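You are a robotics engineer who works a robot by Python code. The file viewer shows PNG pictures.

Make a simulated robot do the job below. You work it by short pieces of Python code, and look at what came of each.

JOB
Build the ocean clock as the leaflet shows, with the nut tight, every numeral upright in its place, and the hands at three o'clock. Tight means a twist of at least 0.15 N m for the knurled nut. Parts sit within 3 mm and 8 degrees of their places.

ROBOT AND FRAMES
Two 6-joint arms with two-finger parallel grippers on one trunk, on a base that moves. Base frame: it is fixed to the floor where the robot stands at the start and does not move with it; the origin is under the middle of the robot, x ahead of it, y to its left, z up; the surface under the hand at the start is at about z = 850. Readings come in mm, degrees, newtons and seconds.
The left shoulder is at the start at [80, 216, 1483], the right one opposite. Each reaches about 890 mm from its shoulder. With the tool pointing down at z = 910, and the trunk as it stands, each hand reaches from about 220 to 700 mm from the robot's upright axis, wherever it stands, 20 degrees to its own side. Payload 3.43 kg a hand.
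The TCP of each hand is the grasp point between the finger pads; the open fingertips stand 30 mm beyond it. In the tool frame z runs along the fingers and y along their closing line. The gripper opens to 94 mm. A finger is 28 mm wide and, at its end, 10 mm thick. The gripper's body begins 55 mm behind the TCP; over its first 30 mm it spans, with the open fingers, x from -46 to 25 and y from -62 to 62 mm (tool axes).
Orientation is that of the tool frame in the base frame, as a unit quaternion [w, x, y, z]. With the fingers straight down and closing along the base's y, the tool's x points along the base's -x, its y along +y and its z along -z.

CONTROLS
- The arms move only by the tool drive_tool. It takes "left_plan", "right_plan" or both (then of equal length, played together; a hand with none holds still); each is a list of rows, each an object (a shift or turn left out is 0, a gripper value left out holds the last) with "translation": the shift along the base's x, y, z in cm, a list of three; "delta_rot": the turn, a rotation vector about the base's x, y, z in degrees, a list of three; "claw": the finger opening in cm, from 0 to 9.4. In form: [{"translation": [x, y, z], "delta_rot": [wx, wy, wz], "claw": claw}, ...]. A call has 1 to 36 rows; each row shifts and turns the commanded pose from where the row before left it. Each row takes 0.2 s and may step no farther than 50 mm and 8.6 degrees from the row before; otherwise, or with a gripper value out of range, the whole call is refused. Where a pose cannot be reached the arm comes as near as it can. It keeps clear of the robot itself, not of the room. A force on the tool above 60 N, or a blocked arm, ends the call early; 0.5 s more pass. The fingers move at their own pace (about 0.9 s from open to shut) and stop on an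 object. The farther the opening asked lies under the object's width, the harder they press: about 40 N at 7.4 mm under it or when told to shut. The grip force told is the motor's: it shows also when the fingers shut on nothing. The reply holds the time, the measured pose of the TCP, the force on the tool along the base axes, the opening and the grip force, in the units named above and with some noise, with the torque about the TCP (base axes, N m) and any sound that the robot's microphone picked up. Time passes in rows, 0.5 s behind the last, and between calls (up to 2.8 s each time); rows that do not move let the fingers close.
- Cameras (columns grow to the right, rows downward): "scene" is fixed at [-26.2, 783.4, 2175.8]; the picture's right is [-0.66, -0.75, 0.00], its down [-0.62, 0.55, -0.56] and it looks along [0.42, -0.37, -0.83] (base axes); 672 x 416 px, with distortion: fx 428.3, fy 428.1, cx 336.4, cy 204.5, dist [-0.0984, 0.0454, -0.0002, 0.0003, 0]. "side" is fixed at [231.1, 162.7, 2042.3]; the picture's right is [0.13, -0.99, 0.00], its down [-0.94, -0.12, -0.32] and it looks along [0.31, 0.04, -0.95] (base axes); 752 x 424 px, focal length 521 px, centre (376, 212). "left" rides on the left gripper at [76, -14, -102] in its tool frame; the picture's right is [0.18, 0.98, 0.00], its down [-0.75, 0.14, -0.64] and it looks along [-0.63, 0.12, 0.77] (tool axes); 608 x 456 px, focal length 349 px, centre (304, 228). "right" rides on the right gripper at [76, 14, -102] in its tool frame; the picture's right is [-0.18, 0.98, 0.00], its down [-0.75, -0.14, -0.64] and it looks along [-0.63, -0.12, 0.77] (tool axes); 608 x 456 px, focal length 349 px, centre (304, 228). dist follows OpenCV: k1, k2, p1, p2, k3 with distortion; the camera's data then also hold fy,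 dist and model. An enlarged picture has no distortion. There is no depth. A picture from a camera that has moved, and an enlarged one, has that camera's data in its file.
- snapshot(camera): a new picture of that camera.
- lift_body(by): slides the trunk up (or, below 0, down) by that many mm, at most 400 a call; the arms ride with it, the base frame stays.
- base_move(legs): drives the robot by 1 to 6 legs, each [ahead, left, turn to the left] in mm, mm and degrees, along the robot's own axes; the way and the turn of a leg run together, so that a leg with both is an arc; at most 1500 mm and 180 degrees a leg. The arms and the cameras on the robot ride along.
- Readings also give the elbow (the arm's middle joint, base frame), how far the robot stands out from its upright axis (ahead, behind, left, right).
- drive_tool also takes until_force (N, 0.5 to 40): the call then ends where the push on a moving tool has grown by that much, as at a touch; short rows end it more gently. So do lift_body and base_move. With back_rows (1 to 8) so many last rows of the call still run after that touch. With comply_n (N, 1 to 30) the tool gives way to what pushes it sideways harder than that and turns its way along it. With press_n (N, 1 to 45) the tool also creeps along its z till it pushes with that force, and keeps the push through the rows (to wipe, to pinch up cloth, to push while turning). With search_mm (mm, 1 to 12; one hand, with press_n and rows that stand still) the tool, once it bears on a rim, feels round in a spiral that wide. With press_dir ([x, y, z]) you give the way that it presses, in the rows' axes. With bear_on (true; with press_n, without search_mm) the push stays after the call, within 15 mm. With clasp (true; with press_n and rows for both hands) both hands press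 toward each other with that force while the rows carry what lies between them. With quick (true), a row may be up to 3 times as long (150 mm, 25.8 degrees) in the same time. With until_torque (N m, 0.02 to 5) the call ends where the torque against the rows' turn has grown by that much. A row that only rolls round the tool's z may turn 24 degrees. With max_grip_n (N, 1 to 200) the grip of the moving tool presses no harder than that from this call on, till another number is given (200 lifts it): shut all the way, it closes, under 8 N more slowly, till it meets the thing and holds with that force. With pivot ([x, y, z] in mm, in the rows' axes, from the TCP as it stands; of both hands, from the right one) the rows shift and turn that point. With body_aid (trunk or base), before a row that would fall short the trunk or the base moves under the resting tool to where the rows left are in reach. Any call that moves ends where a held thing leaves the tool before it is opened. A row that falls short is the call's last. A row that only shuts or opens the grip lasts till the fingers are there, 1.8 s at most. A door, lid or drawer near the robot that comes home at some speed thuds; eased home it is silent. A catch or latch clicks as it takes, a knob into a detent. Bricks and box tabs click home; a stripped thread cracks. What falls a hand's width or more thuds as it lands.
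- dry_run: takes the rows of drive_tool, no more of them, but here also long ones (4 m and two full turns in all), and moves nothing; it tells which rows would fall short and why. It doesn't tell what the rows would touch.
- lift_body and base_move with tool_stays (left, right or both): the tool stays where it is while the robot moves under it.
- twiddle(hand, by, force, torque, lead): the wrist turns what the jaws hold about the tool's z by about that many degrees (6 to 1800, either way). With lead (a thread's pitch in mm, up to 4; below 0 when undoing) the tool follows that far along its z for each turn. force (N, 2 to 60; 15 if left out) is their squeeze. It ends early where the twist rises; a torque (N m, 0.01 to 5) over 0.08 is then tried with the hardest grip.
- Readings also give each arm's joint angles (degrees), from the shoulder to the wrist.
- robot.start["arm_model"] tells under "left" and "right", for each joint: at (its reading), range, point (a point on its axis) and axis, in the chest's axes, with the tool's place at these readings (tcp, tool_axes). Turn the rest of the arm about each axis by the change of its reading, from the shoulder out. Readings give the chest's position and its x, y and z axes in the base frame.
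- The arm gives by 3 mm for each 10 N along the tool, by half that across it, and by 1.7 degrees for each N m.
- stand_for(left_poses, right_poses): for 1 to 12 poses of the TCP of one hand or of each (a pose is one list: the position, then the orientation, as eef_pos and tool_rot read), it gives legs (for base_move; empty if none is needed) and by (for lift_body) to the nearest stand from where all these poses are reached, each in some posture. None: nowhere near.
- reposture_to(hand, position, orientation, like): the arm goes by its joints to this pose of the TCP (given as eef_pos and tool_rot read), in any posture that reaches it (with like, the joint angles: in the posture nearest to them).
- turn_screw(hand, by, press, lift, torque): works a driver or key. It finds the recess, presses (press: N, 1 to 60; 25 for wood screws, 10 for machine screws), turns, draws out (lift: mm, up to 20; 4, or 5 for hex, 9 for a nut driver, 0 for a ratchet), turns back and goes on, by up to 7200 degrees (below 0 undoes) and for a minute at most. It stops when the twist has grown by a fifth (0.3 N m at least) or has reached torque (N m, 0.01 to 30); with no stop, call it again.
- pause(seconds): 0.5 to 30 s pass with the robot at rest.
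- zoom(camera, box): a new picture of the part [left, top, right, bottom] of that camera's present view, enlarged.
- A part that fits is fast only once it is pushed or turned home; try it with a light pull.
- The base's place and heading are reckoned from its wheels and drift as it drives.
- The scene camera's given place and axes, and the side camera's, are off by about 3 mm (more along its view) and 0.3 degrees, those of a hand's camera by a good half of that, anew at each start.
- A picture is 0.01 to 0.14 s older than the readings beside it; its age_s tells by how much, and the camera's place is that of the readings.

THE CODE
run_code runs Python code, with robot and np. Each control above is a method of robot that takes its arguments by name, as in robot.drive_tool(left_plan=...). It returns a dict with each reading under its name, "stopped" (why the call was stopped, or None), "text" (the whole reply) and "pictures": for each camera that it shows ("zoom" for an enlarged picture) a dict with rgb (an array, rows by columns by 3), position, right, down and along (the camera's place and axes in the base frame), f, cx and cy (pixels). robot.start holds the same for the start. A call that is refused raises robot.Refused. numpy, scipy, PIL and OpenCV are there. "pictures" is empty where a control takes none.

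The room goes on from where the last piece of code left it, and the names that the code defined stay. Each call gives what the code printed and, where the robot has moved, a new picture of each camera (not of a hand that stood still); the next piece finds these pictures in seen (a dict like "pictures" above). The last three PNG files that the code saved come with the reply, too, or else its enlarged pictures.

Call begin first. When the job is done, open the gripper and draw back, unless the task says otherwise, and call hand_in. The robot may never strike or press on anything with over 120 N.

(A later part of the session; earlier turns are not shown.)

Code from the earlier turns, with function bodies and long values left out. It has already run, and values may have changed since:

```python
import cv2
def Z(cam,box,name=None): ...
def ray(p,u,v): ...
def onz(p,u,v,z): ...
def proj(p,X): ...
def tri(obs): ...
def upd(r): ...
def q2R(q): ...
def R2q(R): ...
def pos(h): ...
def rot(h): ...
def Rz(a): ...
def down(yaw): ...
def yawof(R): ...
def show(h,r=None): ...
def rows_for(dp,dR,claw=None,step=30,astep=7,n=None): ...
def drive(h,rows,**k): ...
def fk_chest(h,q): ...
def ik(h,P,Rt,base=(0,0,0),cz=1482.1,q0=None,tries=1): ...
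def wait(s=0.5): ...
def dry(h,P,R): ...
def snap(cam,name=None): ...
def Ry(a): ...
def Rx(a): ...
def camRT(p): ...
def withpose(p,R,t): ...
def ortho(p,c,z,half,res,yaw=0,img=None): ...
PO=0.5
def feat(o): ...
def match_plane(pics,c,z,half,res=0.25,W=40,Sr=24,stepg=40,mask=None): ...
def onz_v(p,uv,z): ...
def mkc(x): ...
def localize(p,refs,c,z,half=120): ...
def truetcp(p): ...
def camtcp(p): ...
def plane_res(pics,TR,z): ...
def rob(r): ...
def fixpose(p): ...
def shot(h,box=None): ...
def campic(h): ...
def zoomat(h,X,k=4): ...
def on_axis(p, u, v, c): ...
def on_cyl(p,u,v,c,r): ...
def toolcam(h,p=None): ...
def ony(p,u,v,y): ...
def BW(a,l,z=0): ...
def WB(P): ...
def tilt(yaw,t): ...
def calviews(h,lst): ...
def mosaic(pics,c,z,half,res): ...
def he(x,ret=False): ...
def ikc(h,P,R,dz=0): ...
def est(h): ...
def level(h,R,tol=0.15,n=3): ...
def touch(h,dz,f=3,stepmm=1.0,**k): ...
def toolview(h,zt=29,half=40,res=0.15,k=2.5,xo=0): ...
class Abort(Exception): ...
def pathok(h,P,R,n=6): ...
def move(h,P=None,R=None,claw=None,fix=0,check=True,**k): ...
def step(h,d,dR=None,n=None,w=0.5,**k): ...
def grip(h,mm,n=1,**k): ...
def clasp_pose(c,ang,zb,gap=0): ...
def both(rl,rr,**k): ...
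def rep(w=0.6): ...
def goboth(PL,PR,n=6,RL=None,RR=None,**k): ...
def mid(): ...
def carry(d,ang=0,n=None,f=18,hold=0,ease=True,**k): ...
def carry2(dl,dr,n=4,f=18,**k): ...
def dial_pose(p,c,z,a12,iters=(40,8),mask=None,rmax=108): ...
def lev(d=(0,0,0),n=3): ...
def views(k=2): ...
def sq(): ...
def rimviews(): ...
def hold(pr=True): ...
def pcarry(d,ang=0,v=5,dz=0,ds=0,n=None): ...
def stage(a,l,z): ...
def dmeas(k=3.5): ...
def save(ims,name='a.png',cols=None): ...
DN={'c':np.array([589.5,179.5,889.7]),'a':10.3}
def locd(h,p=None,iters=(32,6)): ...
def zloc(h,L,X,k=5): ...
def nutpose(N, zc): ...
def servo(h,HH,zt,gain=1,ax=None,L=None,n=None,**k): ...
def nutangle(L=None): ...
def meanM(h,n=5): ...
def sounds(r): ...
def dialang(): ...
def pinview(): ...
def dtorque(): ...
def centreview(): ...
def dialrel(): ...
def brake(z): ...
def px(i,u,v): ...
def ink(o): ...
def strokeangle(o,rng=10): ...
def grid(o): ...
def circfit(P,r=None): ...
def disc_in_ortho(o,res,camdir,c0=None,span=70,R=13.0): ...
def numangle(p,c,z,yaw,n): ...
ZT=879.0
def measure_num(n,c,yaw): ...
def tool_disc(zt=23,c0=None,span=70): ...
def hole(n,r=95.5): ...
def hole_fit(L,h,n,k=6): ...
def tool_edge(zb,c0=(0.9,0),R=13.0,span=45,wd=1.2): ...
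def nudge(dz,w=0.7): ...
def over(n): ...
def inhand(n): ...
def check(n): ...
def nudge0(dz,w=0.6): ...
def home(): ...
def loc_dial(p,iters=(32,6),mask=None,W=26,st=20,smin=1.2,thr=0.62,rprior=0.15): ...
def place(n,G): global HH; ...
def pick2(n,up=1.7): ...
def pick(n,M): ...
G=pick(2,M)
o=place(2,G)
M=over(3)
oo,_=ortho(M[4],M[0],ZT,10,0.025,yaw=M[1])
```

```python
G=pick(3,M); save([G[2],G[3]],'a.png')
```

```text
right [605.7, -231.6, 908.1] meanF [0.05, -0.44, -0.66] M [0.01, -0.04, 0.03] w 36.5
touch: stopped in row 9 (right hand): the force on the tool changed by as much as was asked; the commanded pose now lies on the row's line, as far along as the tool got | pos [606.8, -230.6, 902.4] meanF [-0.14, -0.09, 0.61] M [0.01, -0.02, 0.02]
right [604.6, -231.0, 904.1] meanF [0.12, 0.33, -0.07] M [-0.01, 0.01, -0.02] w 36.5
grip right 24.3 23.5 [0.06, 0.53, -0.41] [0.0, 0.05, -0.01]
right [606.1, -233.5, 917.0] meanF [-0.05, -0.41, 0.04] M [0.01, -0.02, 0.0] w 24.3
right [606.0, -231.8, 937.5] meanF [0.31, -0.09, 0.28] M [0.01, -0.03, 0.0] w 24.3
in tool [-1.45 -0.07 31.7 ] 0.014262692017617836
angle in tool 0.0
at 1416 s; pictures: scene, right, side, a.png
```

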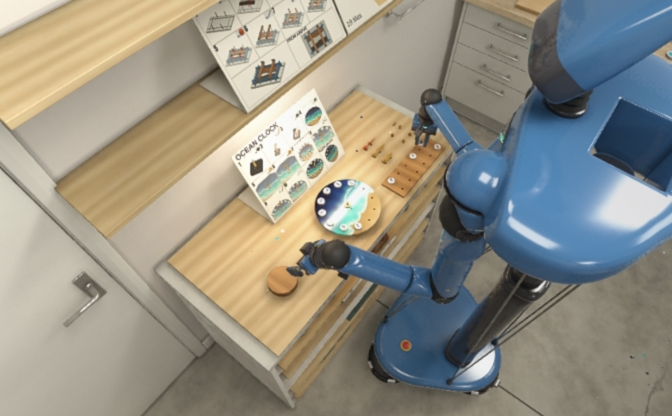

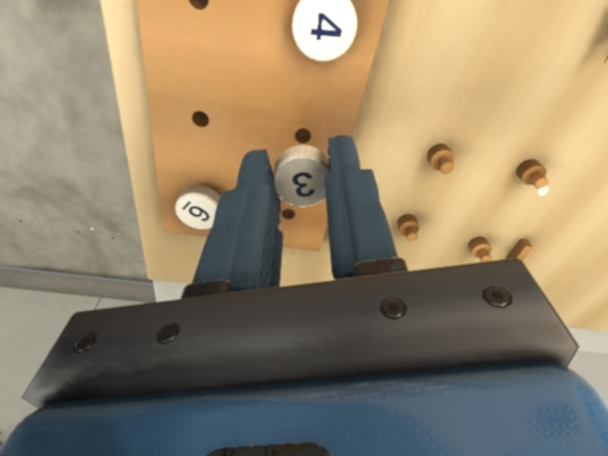

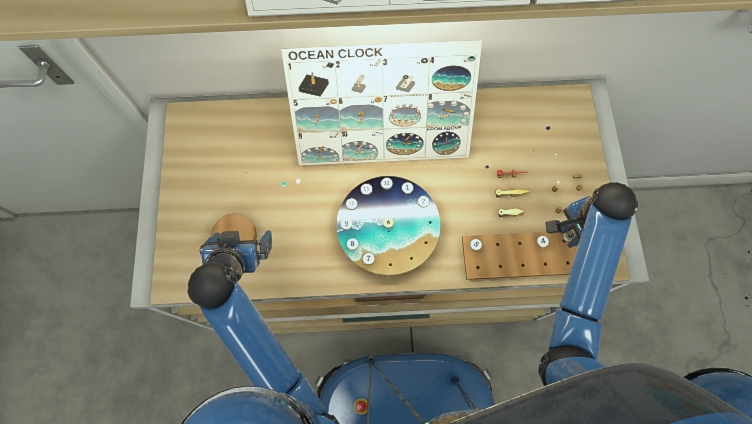

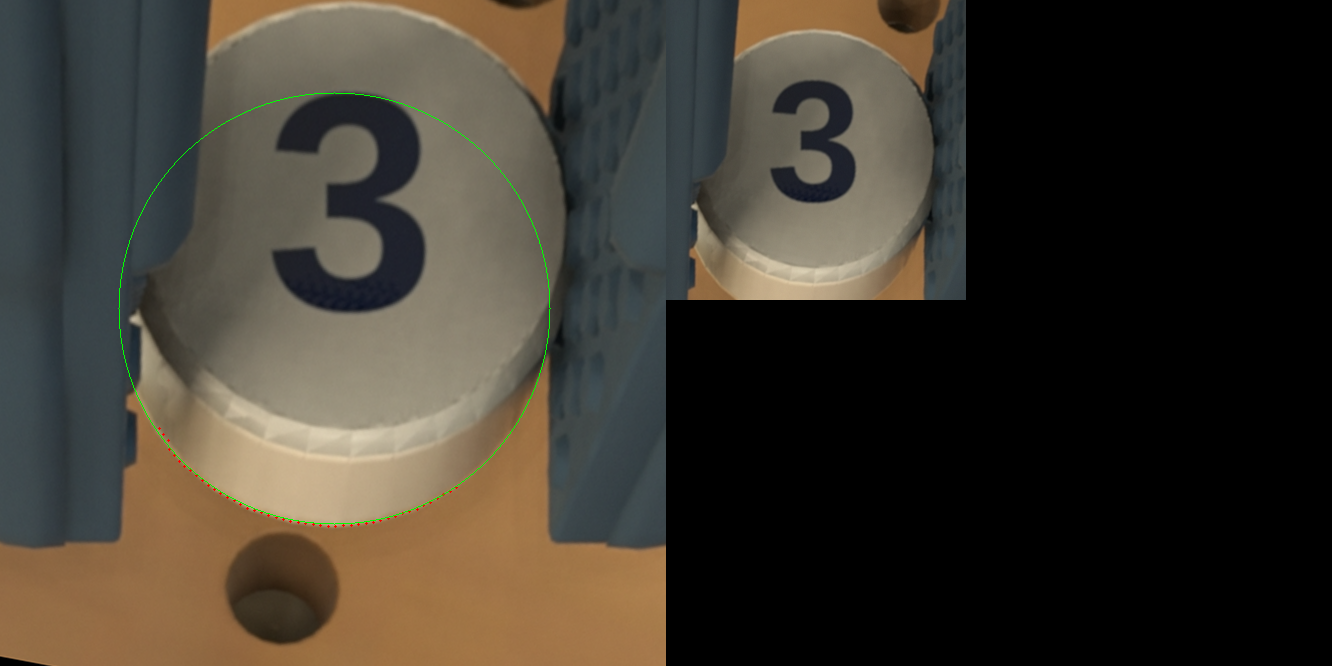

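```python
o=place(3,G)
M=over(4); G=pick(4,M); save([o,G[2],G[3]],'a.png')
```

```text
right [606.1, -231.0, 970.6] meanF [0.28, 0.1, -0.54] M [-0.02, -0.02, 0.0] w 24.3
loc-read [-0.94  1.68 -0.24] rot err [ 0.17 -0.29  0.51] 272
right [604.6, 82.2, 934.3] meanF [-0.04, 0.06, 0.0] M [-0.03, 0.02, -0.03] w 24.3
  at [604.11  84.75 903.4 ] off [0.12 0.36] tilt [0.03 0.17] yaw 8.92 270
right [604.0, 84.5, 925.0] meanF [1.39, -1.58, 0.92] M [0.01, -0.05, 0.01] w 24.3
  at [603.76  85.59 893.53] off [ 0.47 -0.48] tilt [0.09 0.09] yaw 8.92 264
-0.9 [604.2, 83.5, 923.4] [0.39, -0.47, -0.18] [0.0, -0.01, -0.04] []
-0.9 [604.0, 83.6, 923.2] [1.41, -1.36, 0.48] [-0.06, -0.06, -0.02] []
-0.9 [604.1, 83.3, 923.2] [2.88, -1.02, 3.12] [-0.17, -0.11, -0.02] ['heard: snap']
SNAP True
grip right 34.1 0.0 [0.01, 0.15, 0.43] [0.02, 0.01, 0.0]
right [603.6, 84.9, 951.9] meanF [0.19, 0.06, 0.26] M [-0.01, -0.01, 0.0] w 34.1
numeral 3 angle vs dial 0.0 loc-read [-1.1   1.12 -0.67] dial yaw shift 0.29
right [603.5, 84.0, 969.8] meanF [0.04, 0.05, -0.02] M [-0.01, -0.03, 0.0] w 34.1
4 C [ 599.23 -180.39  878.  ] shift [0.69 0.27] a 15.8 (was 15.5) e 0.020
right [598.2, -182.1, 909.2] meanF [0.15, 0.12, 0.12] M [0.02, 0.02, 0.01] w 36.4
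touch: stopped in row 9 (right hand): the force on the tool changed by as much as was asked; the commanded pose now lies on the row's line, as far along as the tool got | pos [598.0, -180.6, 901.9] meanF [-0.47, 0.25, 0.41] M [-0.03, -0.01, 0.01]
right [598.2, -181.8, 901.9] meanF [0.03, -0.17, -0.56] M [0.01, -0.01, -0.01] w 36.4
grip right 24.4 23.5 [0.02, -0.23, 0.72] [0.0, 0.02, -0.02]
right [597.8, -182.7, 917.4] meanF [0.18, 0.21, 0.15] M [-0.01, 0.01, -0.02] w 24.4
right [597.5, -180.1, 938.2] meanF [-0.09, 0.03, -0.14] M [-0.02, -0.06, 0.0] w 24.4
in tool [-0.49  0.04 31.7 ] 0.03165029136360715
angle in tool -1.0
at 1456 s; pictures: scene, right, side, a.png
```

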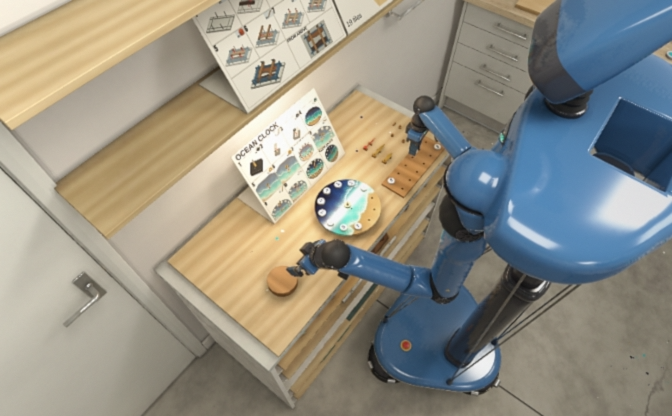

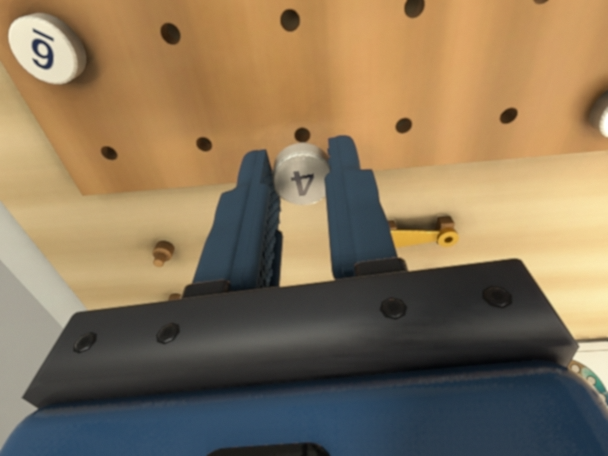

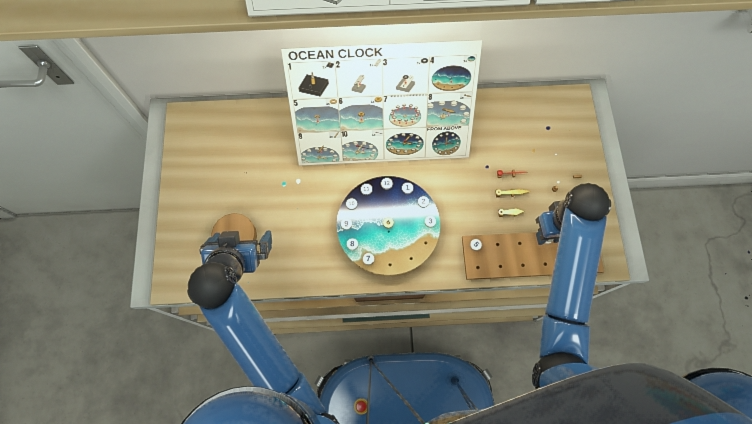

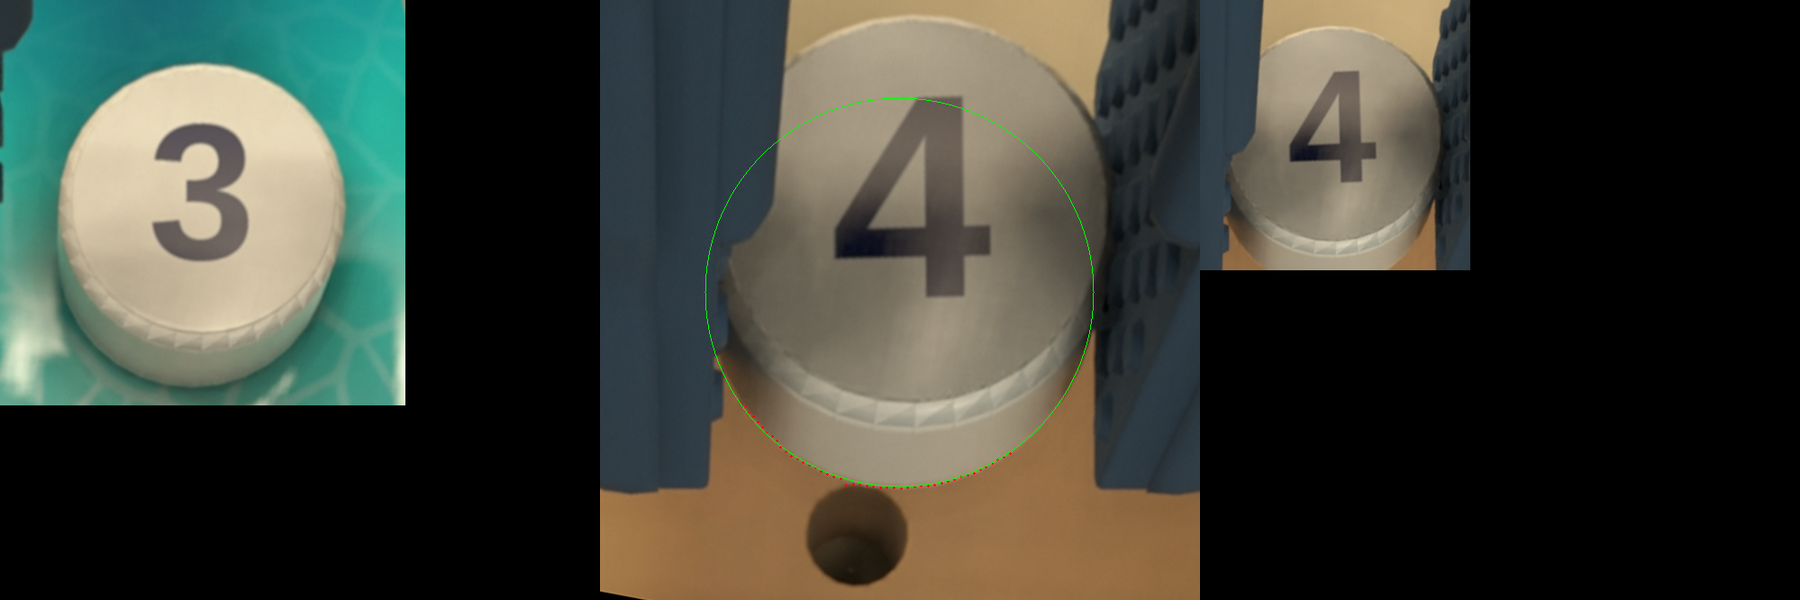

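```python
G=(G[0],1.0,G[2],G[3])
o=place(4,G)
M=over(5); G=pick(5,M); save([o,G[2],G[3]],'a.png')
```

```text
right [598.0, -180.5, 969.8] meanF [-0.07, -0.32, -0.24] M [-0.02, 0.01, 0.01] w 24.4
loc-read [-0.07  1.66  0.85] rot err [-0.12 -0.03  0.45] 309
right [555.1, 87.7, 935.0] meanF [0.1, 0.29, -0.32] M [0.01, 0.01, -0.01] w 24.4
  at [554.62  90.4  903.42] off [ 0.48 -0.07] tilt [-0.04  0.11] yaw 8.00 281
right [555.3, 89.3, 925.1] meanF [0.29, 0.11, 0.08] M [0.02, 0.04, -0.03] w 24.4
  at [555.15  90.14 893.97] off [-0.05  0.19] tilt [-0.04  0.13] yaw 8.00 220
-0.9 [554.2, 87.6, 923.9] [0.98, 0.99, 0.52] [0.03, -0.06, -0.02] []
-0.9 [555.0, 88.8, 922.2] [0.56, 1.32, 0.23] [0.2, -0.01, 0.0] ['heard: snap']
-0.9 [555.0, 88.8, 922.2] [1.24, 1.55, 0.68] [0.14, -0.08, -0.04] []
-0.9 [555.0, 88.8, 922.2] [1.66, 1.35, 3.17] [0.14, 0.01, -0.04] []
SNAP True
grip right 34.0 0.0 [0.36, 2.18, 3.87] [0.02, -0.05, 0.03]
right [554.1, 88.8, 951.9] meanF [-0.06, 0.1, -0.03] M [-0.02, 0.0, -0.02] w 34.3
numeral 4 angle vs dial -1.1 loc-read [-0.27  2.25 -0.46] dial yaw shift 0.32
right [554.4, 87.5, 968.6] meanF [-0.04, -0.48, -0.3] M [-0.02, 0.01, 0.01] w 34.3
5 C [570.36 -29.34 878.  ] shift [ 0.02 -1.7 ] a -44.4 (was -46.9) e 0.024
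right [567.9, -27.5, 909.2] meanF [0.19, -0.24, -0.31] M [0.01, -0.02, 0.0] w 36.4
touch: stopped in row 9 (right hand): the force on the tool changed by as much as was asked; the commanded pose now lies on the row's line, as far along as the tool got | pos [567.5, -26.9, 902.1] meanF [-0.71, -0.44, 0.59] M [0.01, -0.02, 0.01]
right [568.0, -28.0, 904.0] meanF [0.04, -0.26, -0.25] M [-0.02, 0.02, 0.0] w 36.4
grip right 24.2 23.8 [0.0, 0.07, -0.08] [0.02, -0.02, -0.01]
right [568.2, -27.1, 917.7] meanF [-0.07, 0.21, -0.38] M [0.0, 0.02, -0.05] w 24.2
right [568.7, -27.8, 938.0] meanF [0.14, -0.02, -0.23] M [-0.01, 0.03, 0.0] w 24.2
in tool [-0.74  0.01 31.7 ] 0.022386032774286378
angle in tool -0.0
at 1495 s; pictures: scene, right, side, a.png
```

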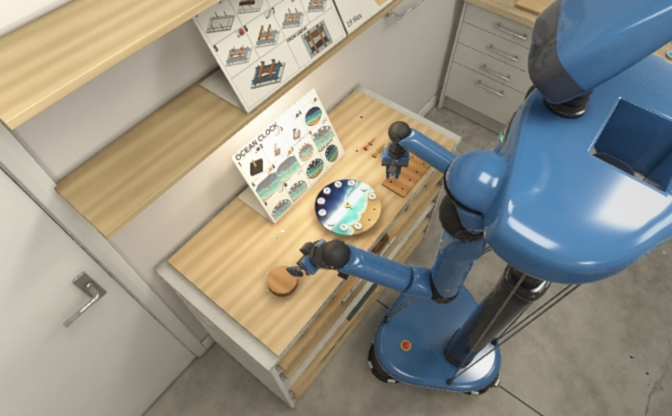

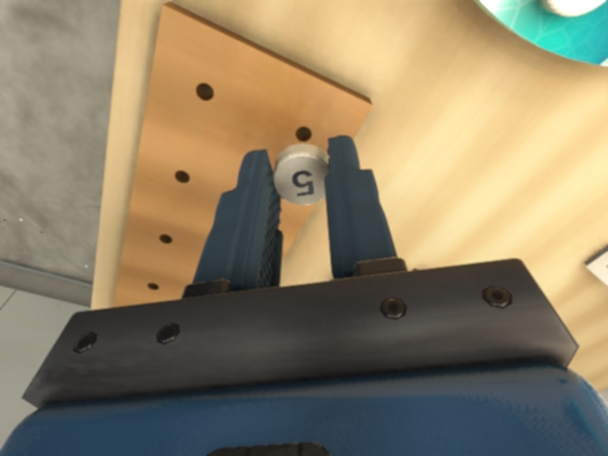

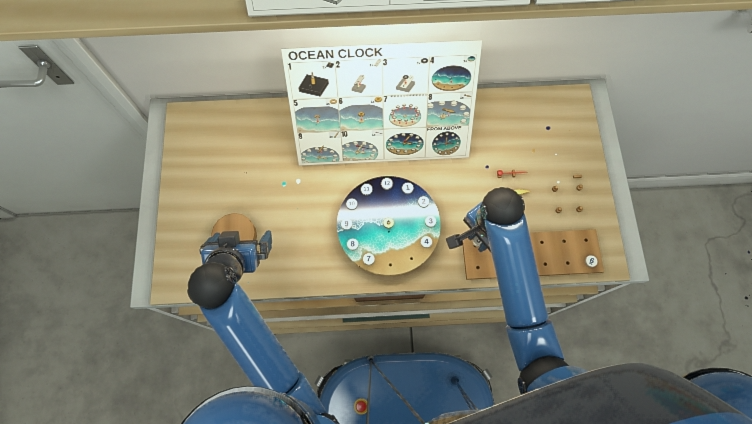

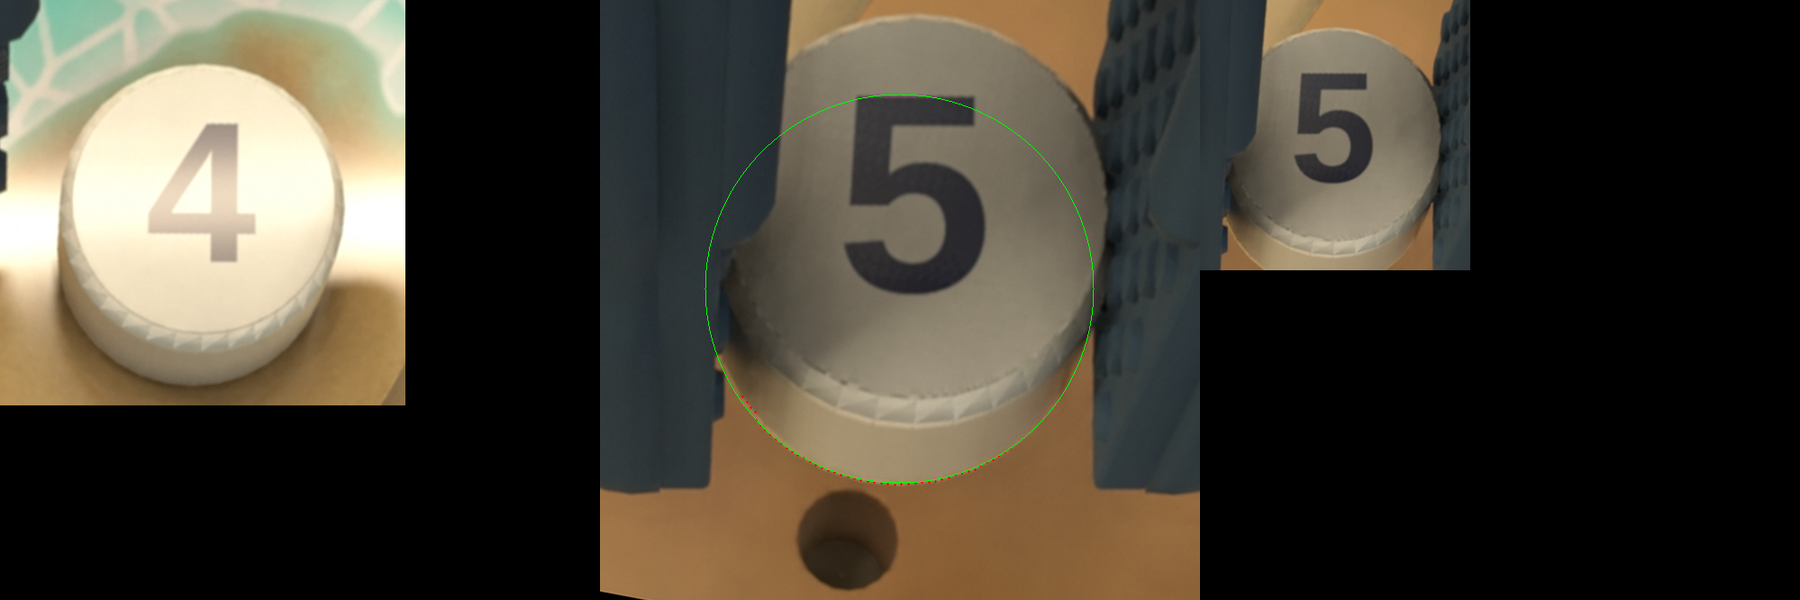

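```python
o=place(5,G)
M=over(6); G=pick(6,M); save([o,G[2],G[3]],'a.png')
```

```text
right [567.9, -27.8, 970.3] meanF [-0.3, 0.12, -0.48] M [-0.04, -0.01, 0.0] w 24.2
loc-read [0.75 2.53 0.41] rot err [-0.31 -0.18  0.39] 248
right [513.8, 118.2, 933.9] meanF [0.08, -0.3, 0.3] M [0.02, -0.02, -0.01] w 24.2
  at [515.4  119.26 903.27] off [-0.24  0.15] tilt [ 0.22 -0.05] yaw 9.05 251
right [513.2, 118.5, 926.6] meanF [-0.9, -0.31, -0.06] M [-0.03, 0.02, -0.02] w 24.2
  at [515.39 119.93 894.46] off [-0.23 -0.52] tilt [ 0.17 -0.08] yaw 9.04 206
-0.9 [513.2, 118.5, 926.4] [-0.66, -0.31, -0.1] [0.0, 0.0, 0.0] []
-0.9 [514.0, 118.1, 924.7] [-0.25, -0.56, 0.07] [-0.04, 0.01, 0.02] []
-0.9 [513.2, 118.3, 922.7] [-3.06, 0.18, 2.63] [-0.07, 0.11, 0.04] ['heard: snap']
SNAP True
grip right 34.3 0.0 [0.1, -0.21, -0.14] [0.01, -0.03, -0.05]
right [512.9, 118.1, 952.2] meanF [-0.13, -0.12, -0.08] M [-0.01, 0.0, -0.02] w 34.3
numeral 5 angle vs dial 0.2 loc-read [1.49 1.89 0.52] dial yaw shift 0.44
right [513.2, 117.3, 970.9] meanF [-0.11, 0.01, 0.0] M [0.02, -0.02, -0.01] w 34.3
6 C [ 566.45 -293.3   878.  ] shift [ 0.08 -1.36] a -23.5 (was -23.5) e 0.021
right [563.1, -292.7, 909.2] meanF [0.09, 0.13, -0.13] M [0.0, -0.01, -0.02] w 36.3
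touch: stopped in row 9 (right hand): the force on the tool changed by as much as was asked; the commanded pose now lies on the row's line, as far along as the tool got | pos [564.6, -294.3, 901.5] meanF [-0.13, -0.02, 0.91] M [-0.02, 0.02, -0.01]
right [563.9, -292.7, 903.7] meanF [0.04, -0.07, -0.01] M [-0.02, 0.02, -0.01] w 36.4
grip right 24.2 23.1 [0.01, -0.3, 0.09] [-0.01, -0.01, 0.01]
right [562.6, -293.4, 916.5] meanF [0.06, 0.11, -0.2] M [-0.03, -0.01, 0.01] w 24.2
right [565.1, -292.1, 936.5] meanF [0.28, -0.34, -0.01] M [0.02, -0.02, 0.04] w 24.2
in tool [-0.85  0.04 31.7 ] 0.021500759693782925
angle in tool -0.0
at 1532 s; pictures: scene, right, side, a.png
```

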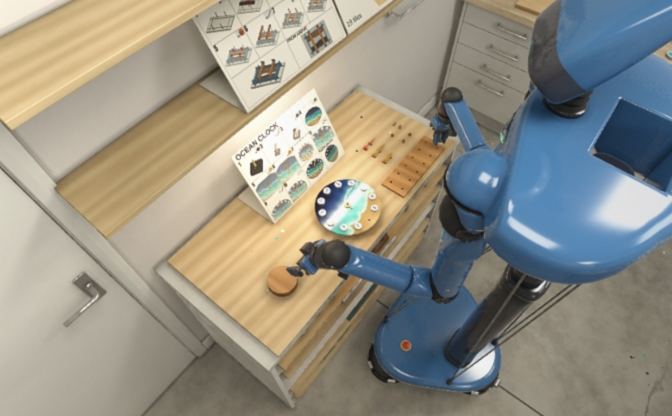

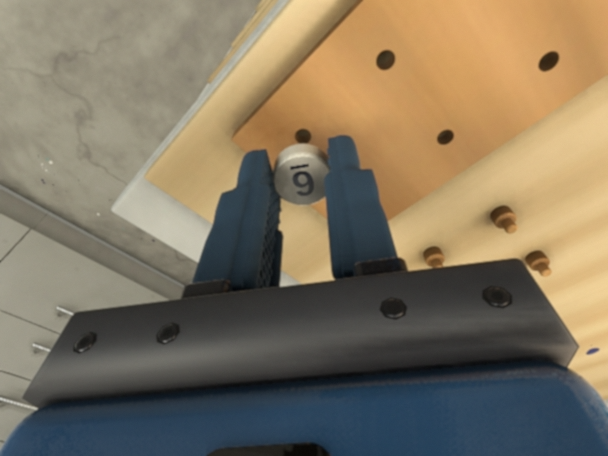

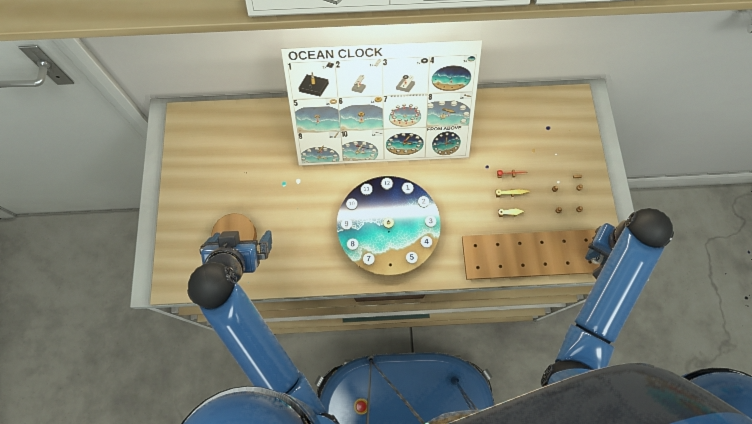

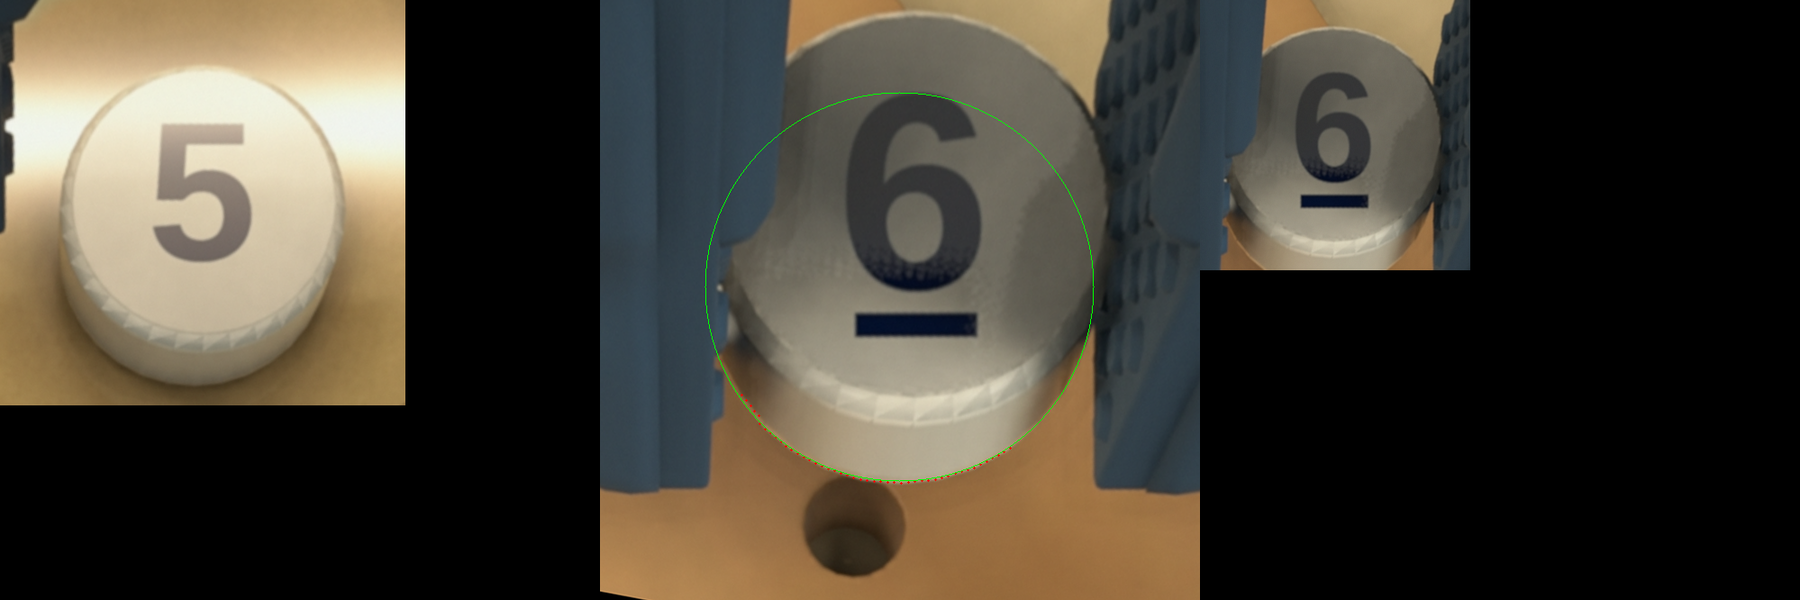

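```python
o=place(6,G)
step('right',[0,0,970-pos('right')[2]])
move('right',[660,-90,970],down(9),verbose=False)
ps=zoomat('side',[588,180,890],3.5); od,_=ortho(ps,DN['c'],901,125,0.3,yaw=DN['a'])
save([od,o],'a.png')
```

```text
right [565.0, -294.6, 972.0] meanF [-0.04, 0.36, -0.27] M [0.0, -0.01, 0.02] w 24.2
loc-read [ 1.3   0.75 -0.08] rot err [-0.11 -0.03  0.06] 111
right [493.8, 162.2, 933.6] meanF [-0.23, 0.25, 0.18] M [0.01, -0.02, -0.01] w 24.2
  at [495.53 164.48 902.65] off [-0.43  0.09] tilt [-0.    0.16] yaw 8.92 87
right [493.2, 162.6, 926.2] meanF [-0.32, -0.21, -0.17] M [-0.01, 0.02, 0.02] w 24.2
  at [495.72 164.33 895.07] off [-0.62  0.24] tilt [-0.17  0.1 ] yaw 8.94 74
-0.9 [494.5, 161.9, 926.3] [-0.42, 0.11, 0.01] [0.01, 0.02, -0.04] []
-0.9 [494.5, 161.9, 926.3] [-0.26, -0.25, -0.15] [0.0, 0.0, 0.01] []
-0.9 [493.2, 163.6, 923.1] [-0.84, 0.32, 0.29] [0.1, 0.04, -0.02] ['heard: snap']
-0.9 [493.2, 163.6, 923.1] [-1.11, 0.5, 0.4] [0.08, 0.04, -0.01] []
-0.9 [493.2, 163.6, 923.1] [-2.39, 1.04, 2.79] [0.08, 0.06, 0.0] []
SNAP True
grip right 34.1 0.0 [0.36, 0.09, -0.05] [-0.05, 0.02, -0.01]
right [493.3, 163.4, 952.4] meanF [-0.12, 0.36, -0.24] M [0.0, 0.0, 0.02] w 34.1
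numeral 6 angle vs dial -0.4 loc-read [ 1.39  1.32 -1.02] dial yaw shift 0.48
right [492.9, 163.6, 969.7] meanF [0.14, -0.02, 0.1] M [0.0, 0.01, -0.02] w 34.1
at 1558 s; pictures: scene, right, side, a.png
```

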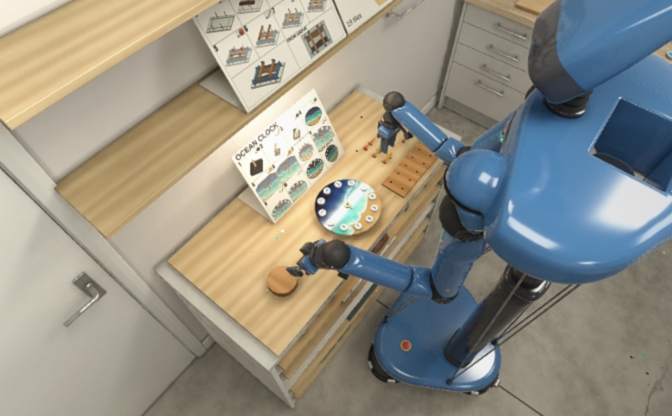

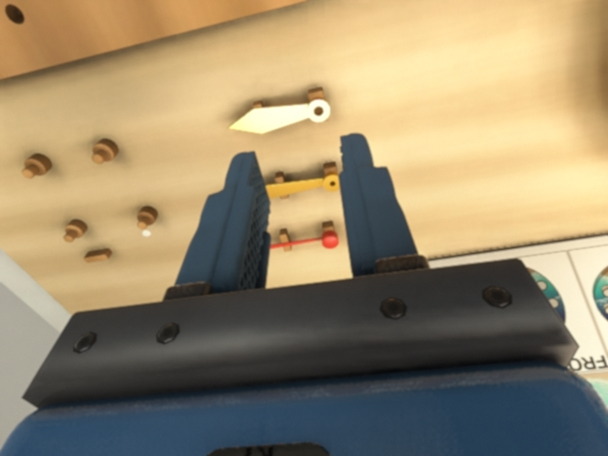

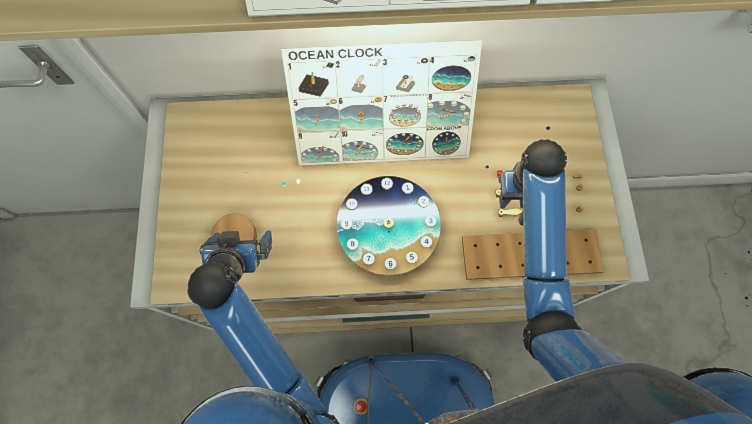

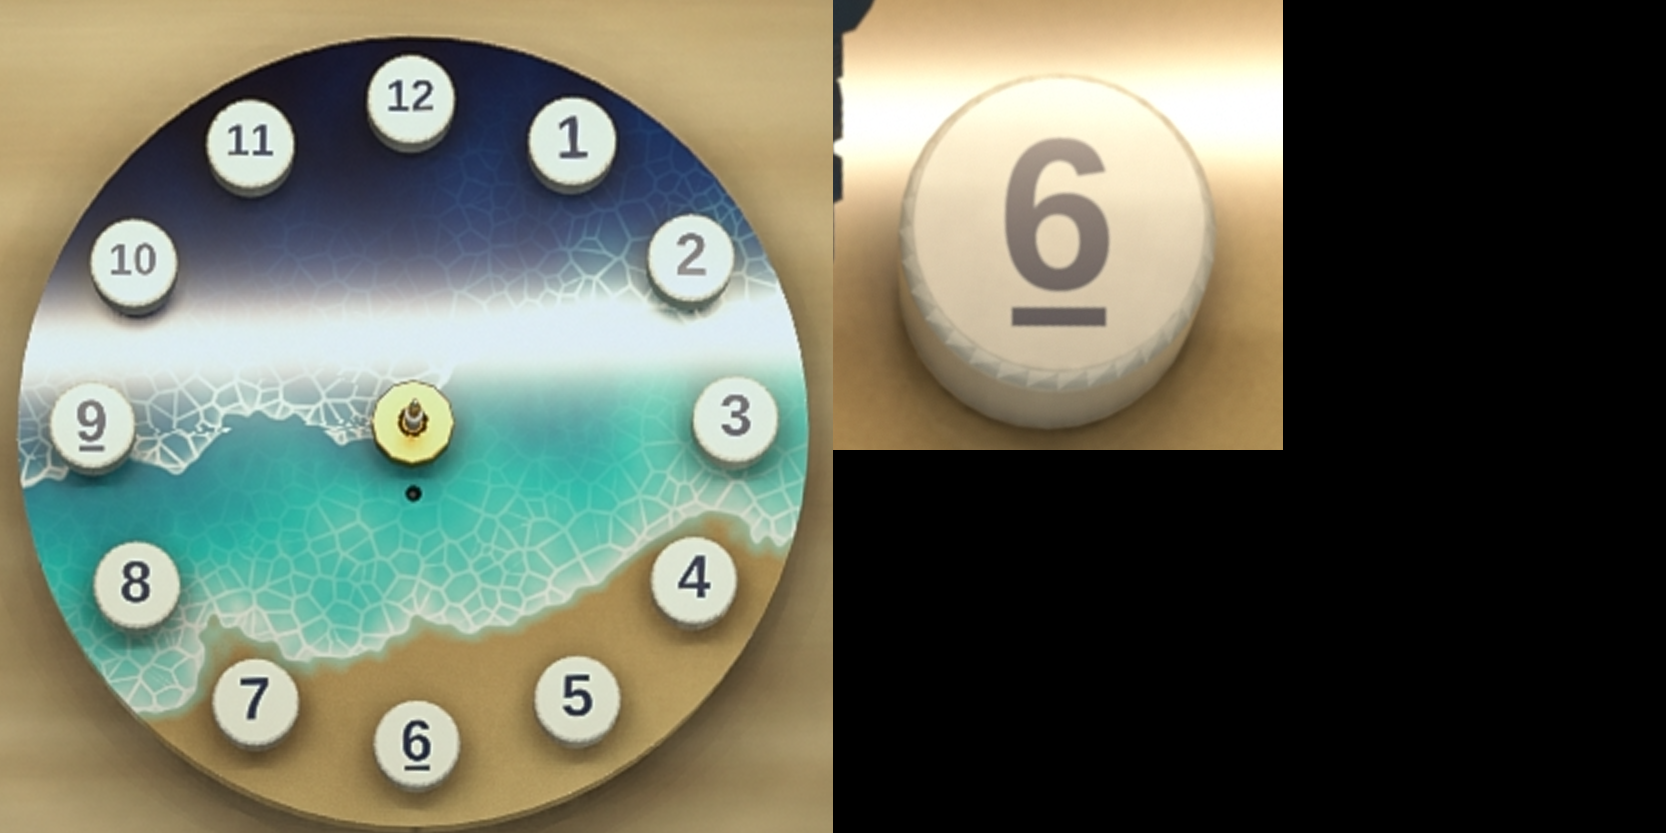

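```python
V=[]
def views(pts,k=4):
    return [zoomat('right',X,k) for X in pts]
wait(0.5)
A=views([[655,-100,878]],4)[0]
move('right',[690,-100,935],down(9),claw=94,verbose=False); wait(0.5)
B=views([[655,-100,878],[705,-95,878]],3)
save([A['rgb']]+[b['rgb'] for b in B],'a.png',cols=2)
```

```text
at 1560 s; pictures: scene, right, side, a.png
```

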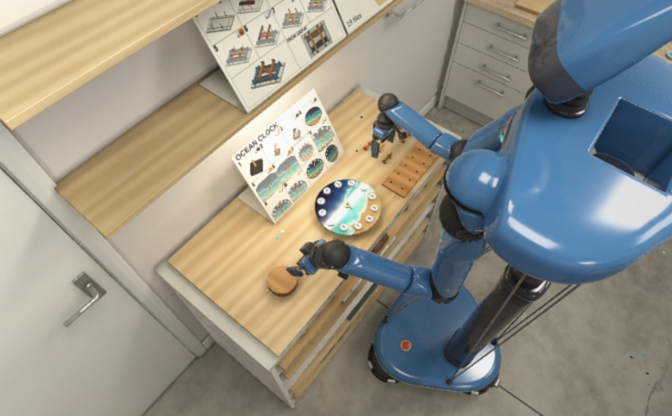

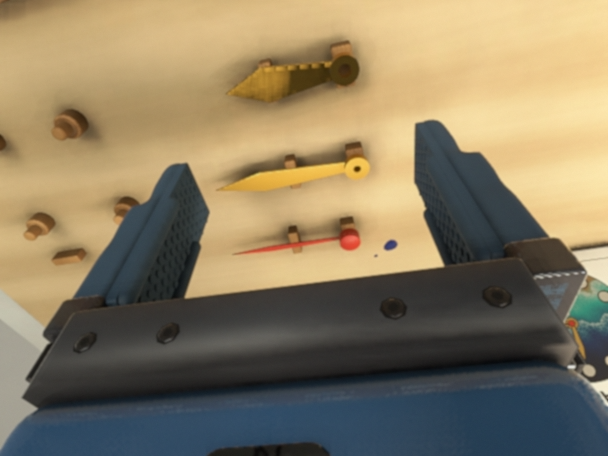

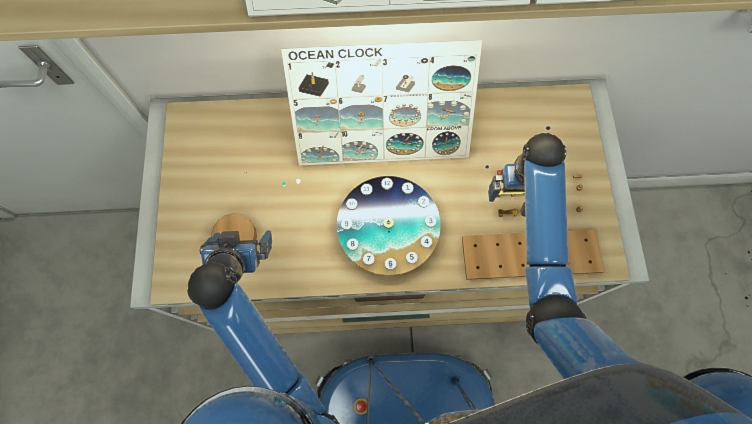

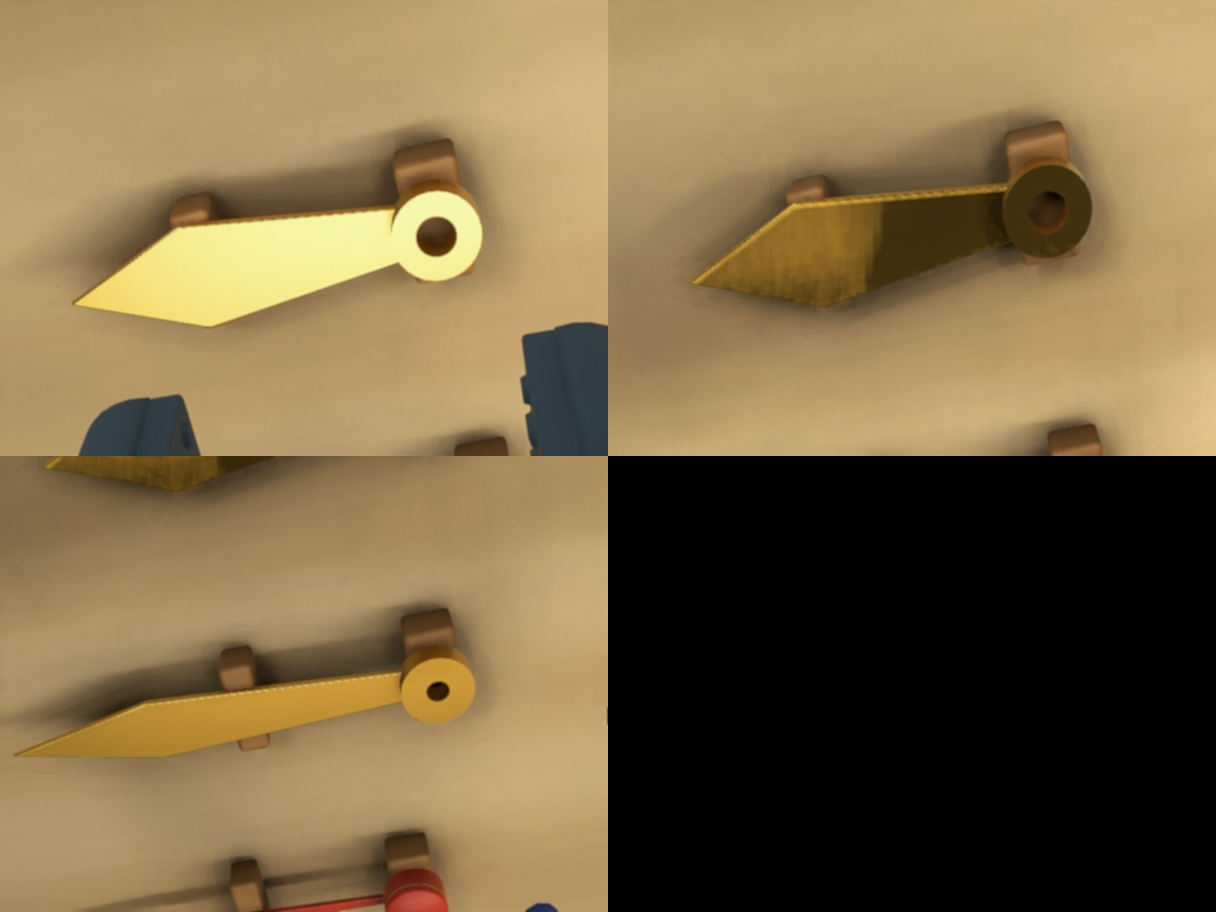

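```python
move('right',[660,-95,950],tilt(9,20),verbose=False)
move('right',[640,-90,925],tilt(9,40)); wait(0.5)
Cv=views([[655,-88,876],[705,-80,876],[755,-72,876]],6)
Cw=views([[705,-100,876]],2.5)
save([b['rgb'][::-1,::-1] for b in Cv+Cw],'a.png',cols=2)
```

```text
right t 1564.4 pos [638.0, -90.1, 924.8] yaw 9.21 z [0.635, 0.1, -0.766] F [-0.1, 0.1, -0.4] M [-0.02, 0.0, -0.02] w 94.0 ff 0.2 J [0.3, -10.0, 0.0, 106.7, -0.5, -56.8, 0.3] stop None
at 1565 s; pictures: scene, right, side, a.png
```

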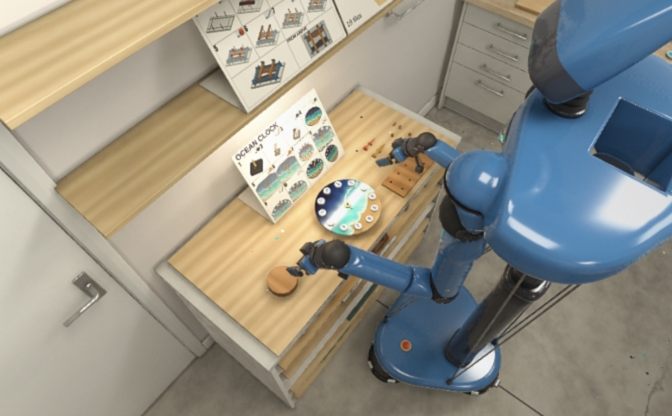

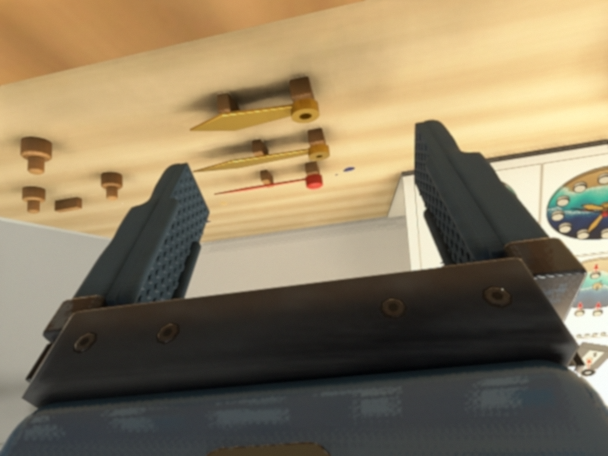

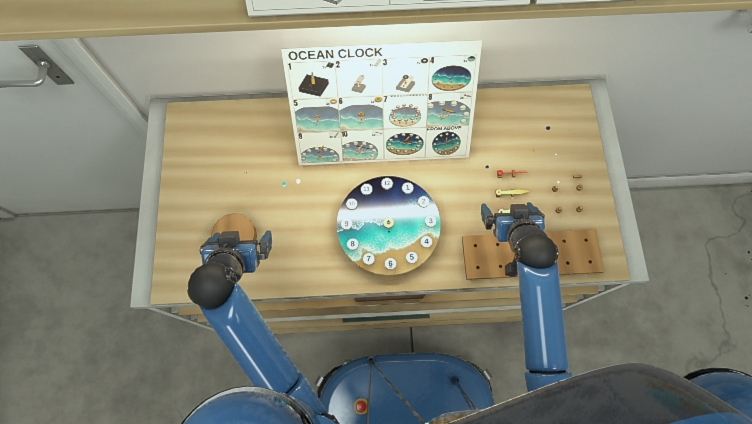

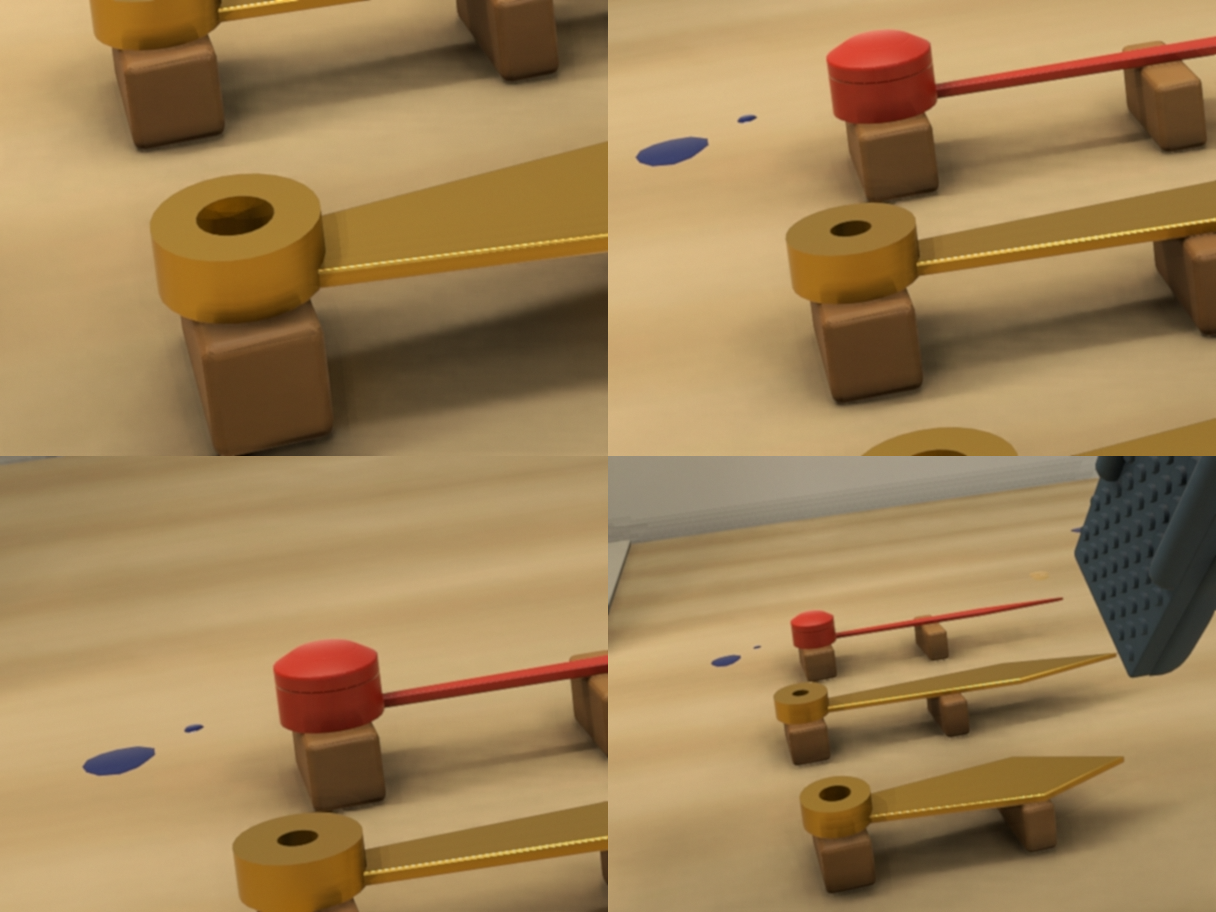

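```python
fl=lambda u,v:(607.5-u,455.5-v)
Hh,e=tri([(A,437,236),(B[0],439,210),(Cv[0],*fl(235,215))]); print('hour hub top',Hh,e)
Hm,e=tri([(B[1],438,235),(Cv[1],*fl(242,228))]); print('min hub top',Hm,e)
Th,e=tri([(A,73,304),(B[0],692-608,283),(Cw[0],*fl(1123-608,759-456))]); print('hour tip',Th,e,np.linalg.norm(Th-Hh),np.degrees(np.arctan2(*(Th-Hh)[1::-1])))
Tm,e=tri([(B[1],14,755-456),(Cw[0],*fl(1116-608,655-456))]); print('min tip',Tm,e,np.linalg.norm(Tm-Hm),np.degrees(np.arctan2(*(Tm-Hm)[1::-1])))
ub=np.array([np.cos(np.radians(9)),np.sin(np.radians(9)),0])
# diameters
print('hour dia',np.linalg.norm(onz(A,392,240,Hh[2])-onz(A,482,232,Hh[2])),'hole',np.linalg.norm(onz(A,416.5,238,Hh[2])-onz(A,456.5,234,Hh[2])))
print('min dia',np.linalg.norm(onz(B[1],400.5,238,Hm[2])-onz(B[1],475.5,230,Hm[2])),'hole',np.linalg.norm(onz(B[1],426.5,237,Hm[2])-onz(B[1],449.5,233,Hm[2])))
# heights on the hub's near side
for nm,p,H,rr,pts in (('hour',Cv[0],Hh,6.5,[(240,259),(243,321)]),('min',Cv[1],Hm,6.5,[(245,260),(248,302)])):
    for q in pts: print(nm,on_axis(p,*fl(*q),H-rr*ub))
print('rest foot',onz(Cv[0],*fl(275,447),862.5),onz(Cv[1],*fl(878-608,395),862.5),onz(Cv[2],*fl(348,803-456),862.5))
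print('second top',onz(Cv[2],*fl(326,660-456),879))
```

```text
hour hub top [658.83 -81.8  876.42] [0.5651181638605287, 0.45155294084370895, 0.5539055399872657]
min hub top [708.12 -72.91 876.25] [0.38242896673589116, 0.38242896673590226]
hour tip [ 669.31 -135.89  871.84] [0.5315821442398977, 0.7727106853964434, 0.6598782586565142] 55.28924212262629 -79.03589011199105
min tip [ 722.64 -150.63  871.65] [0.5376741763212687, 0.5376741763211945] 79.19111864373198 -79.4205357657603
hour dia 12.729863244598361 hole 5.662278940716594
min dia 12.949464841424557 hole 3.9939003045673074
hour (np.float64(876.5163545857267), np.float64(0.007728969733156378))
hour (np.float64(871.7024578535746), np.float64(-0.32537862177330734))
min (np.float64(875.5653028138871), np.float64(-0.06575853606010397))
min (np.float64(871.3334796436725), np.float64(-0.29327035262209084))
rest foot [650.91 -83.77 862.5 ] [699.97 -74.76 862.5 ] [751.48 -75.33 862.5 ]
second top [756.03 -74.46 879.  ]
at 1565 s; pictures: none, as the robot has not moved
```

```python
def vertview(p,c,half=(12,9),res=0.03,off=0):
    """projection on the upright plane through c (moved by off toward the camera), facing the camera"""
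    d=np.array(p['position'])-c; d[2]=0; d/=np.linalg.norm(d); rt=np.cross([0,0,1],d); c=np.array(c)+off*d
    nu=int(2*half[0]/res); nv=int(2*half[1]/res); U,V=np.meshgrid(np.arange(nu),np.arange(nv))
    X=c+(U[...,None]-nu/2)*res*rt-(V[...,None]-nv/2)*res*np.array([0,0,1]); uv=(proj(p,X)-PO).astype(np.float32)
    o=cv2.remap(p['rgb'],uv[...,0],uv[...,1],cv2.INTER_CUBIC)
    for z in range(int(c[2]-half[1])+1,int(c[2]+half[1])+1):
        v=int(nv/2-(z-c[2])/res); cv2.line(o,(nu//2-8,v),(nu//2+8,v),(0,255,255),1); cv2.putText(o,str(z),(nu//2+12,v+4),0,0.4,(0,255,255),1)
    return o
Hs=np.array([757.4,-64.5,876]);
d=ray(Cv[2],*fl(328,680-456)); o_=np.array(Cv[2]['position']); 
print([o_+d*(z-o_[2])/d[2] for z in (876,877,878)])
save([vertview(Cv[0],Hh-[0,0,3],off=6.4),vertview(Cv[1],Hm-[0,0,3],off=6.4)],'a.png')
```

```text
[array([757.56, -74.28, 876.  ]), array([754.44, -74.53, 877.  ]), array([751.31, -74.78, 878.  ])]
at 1565 s; pictures: a.png
```

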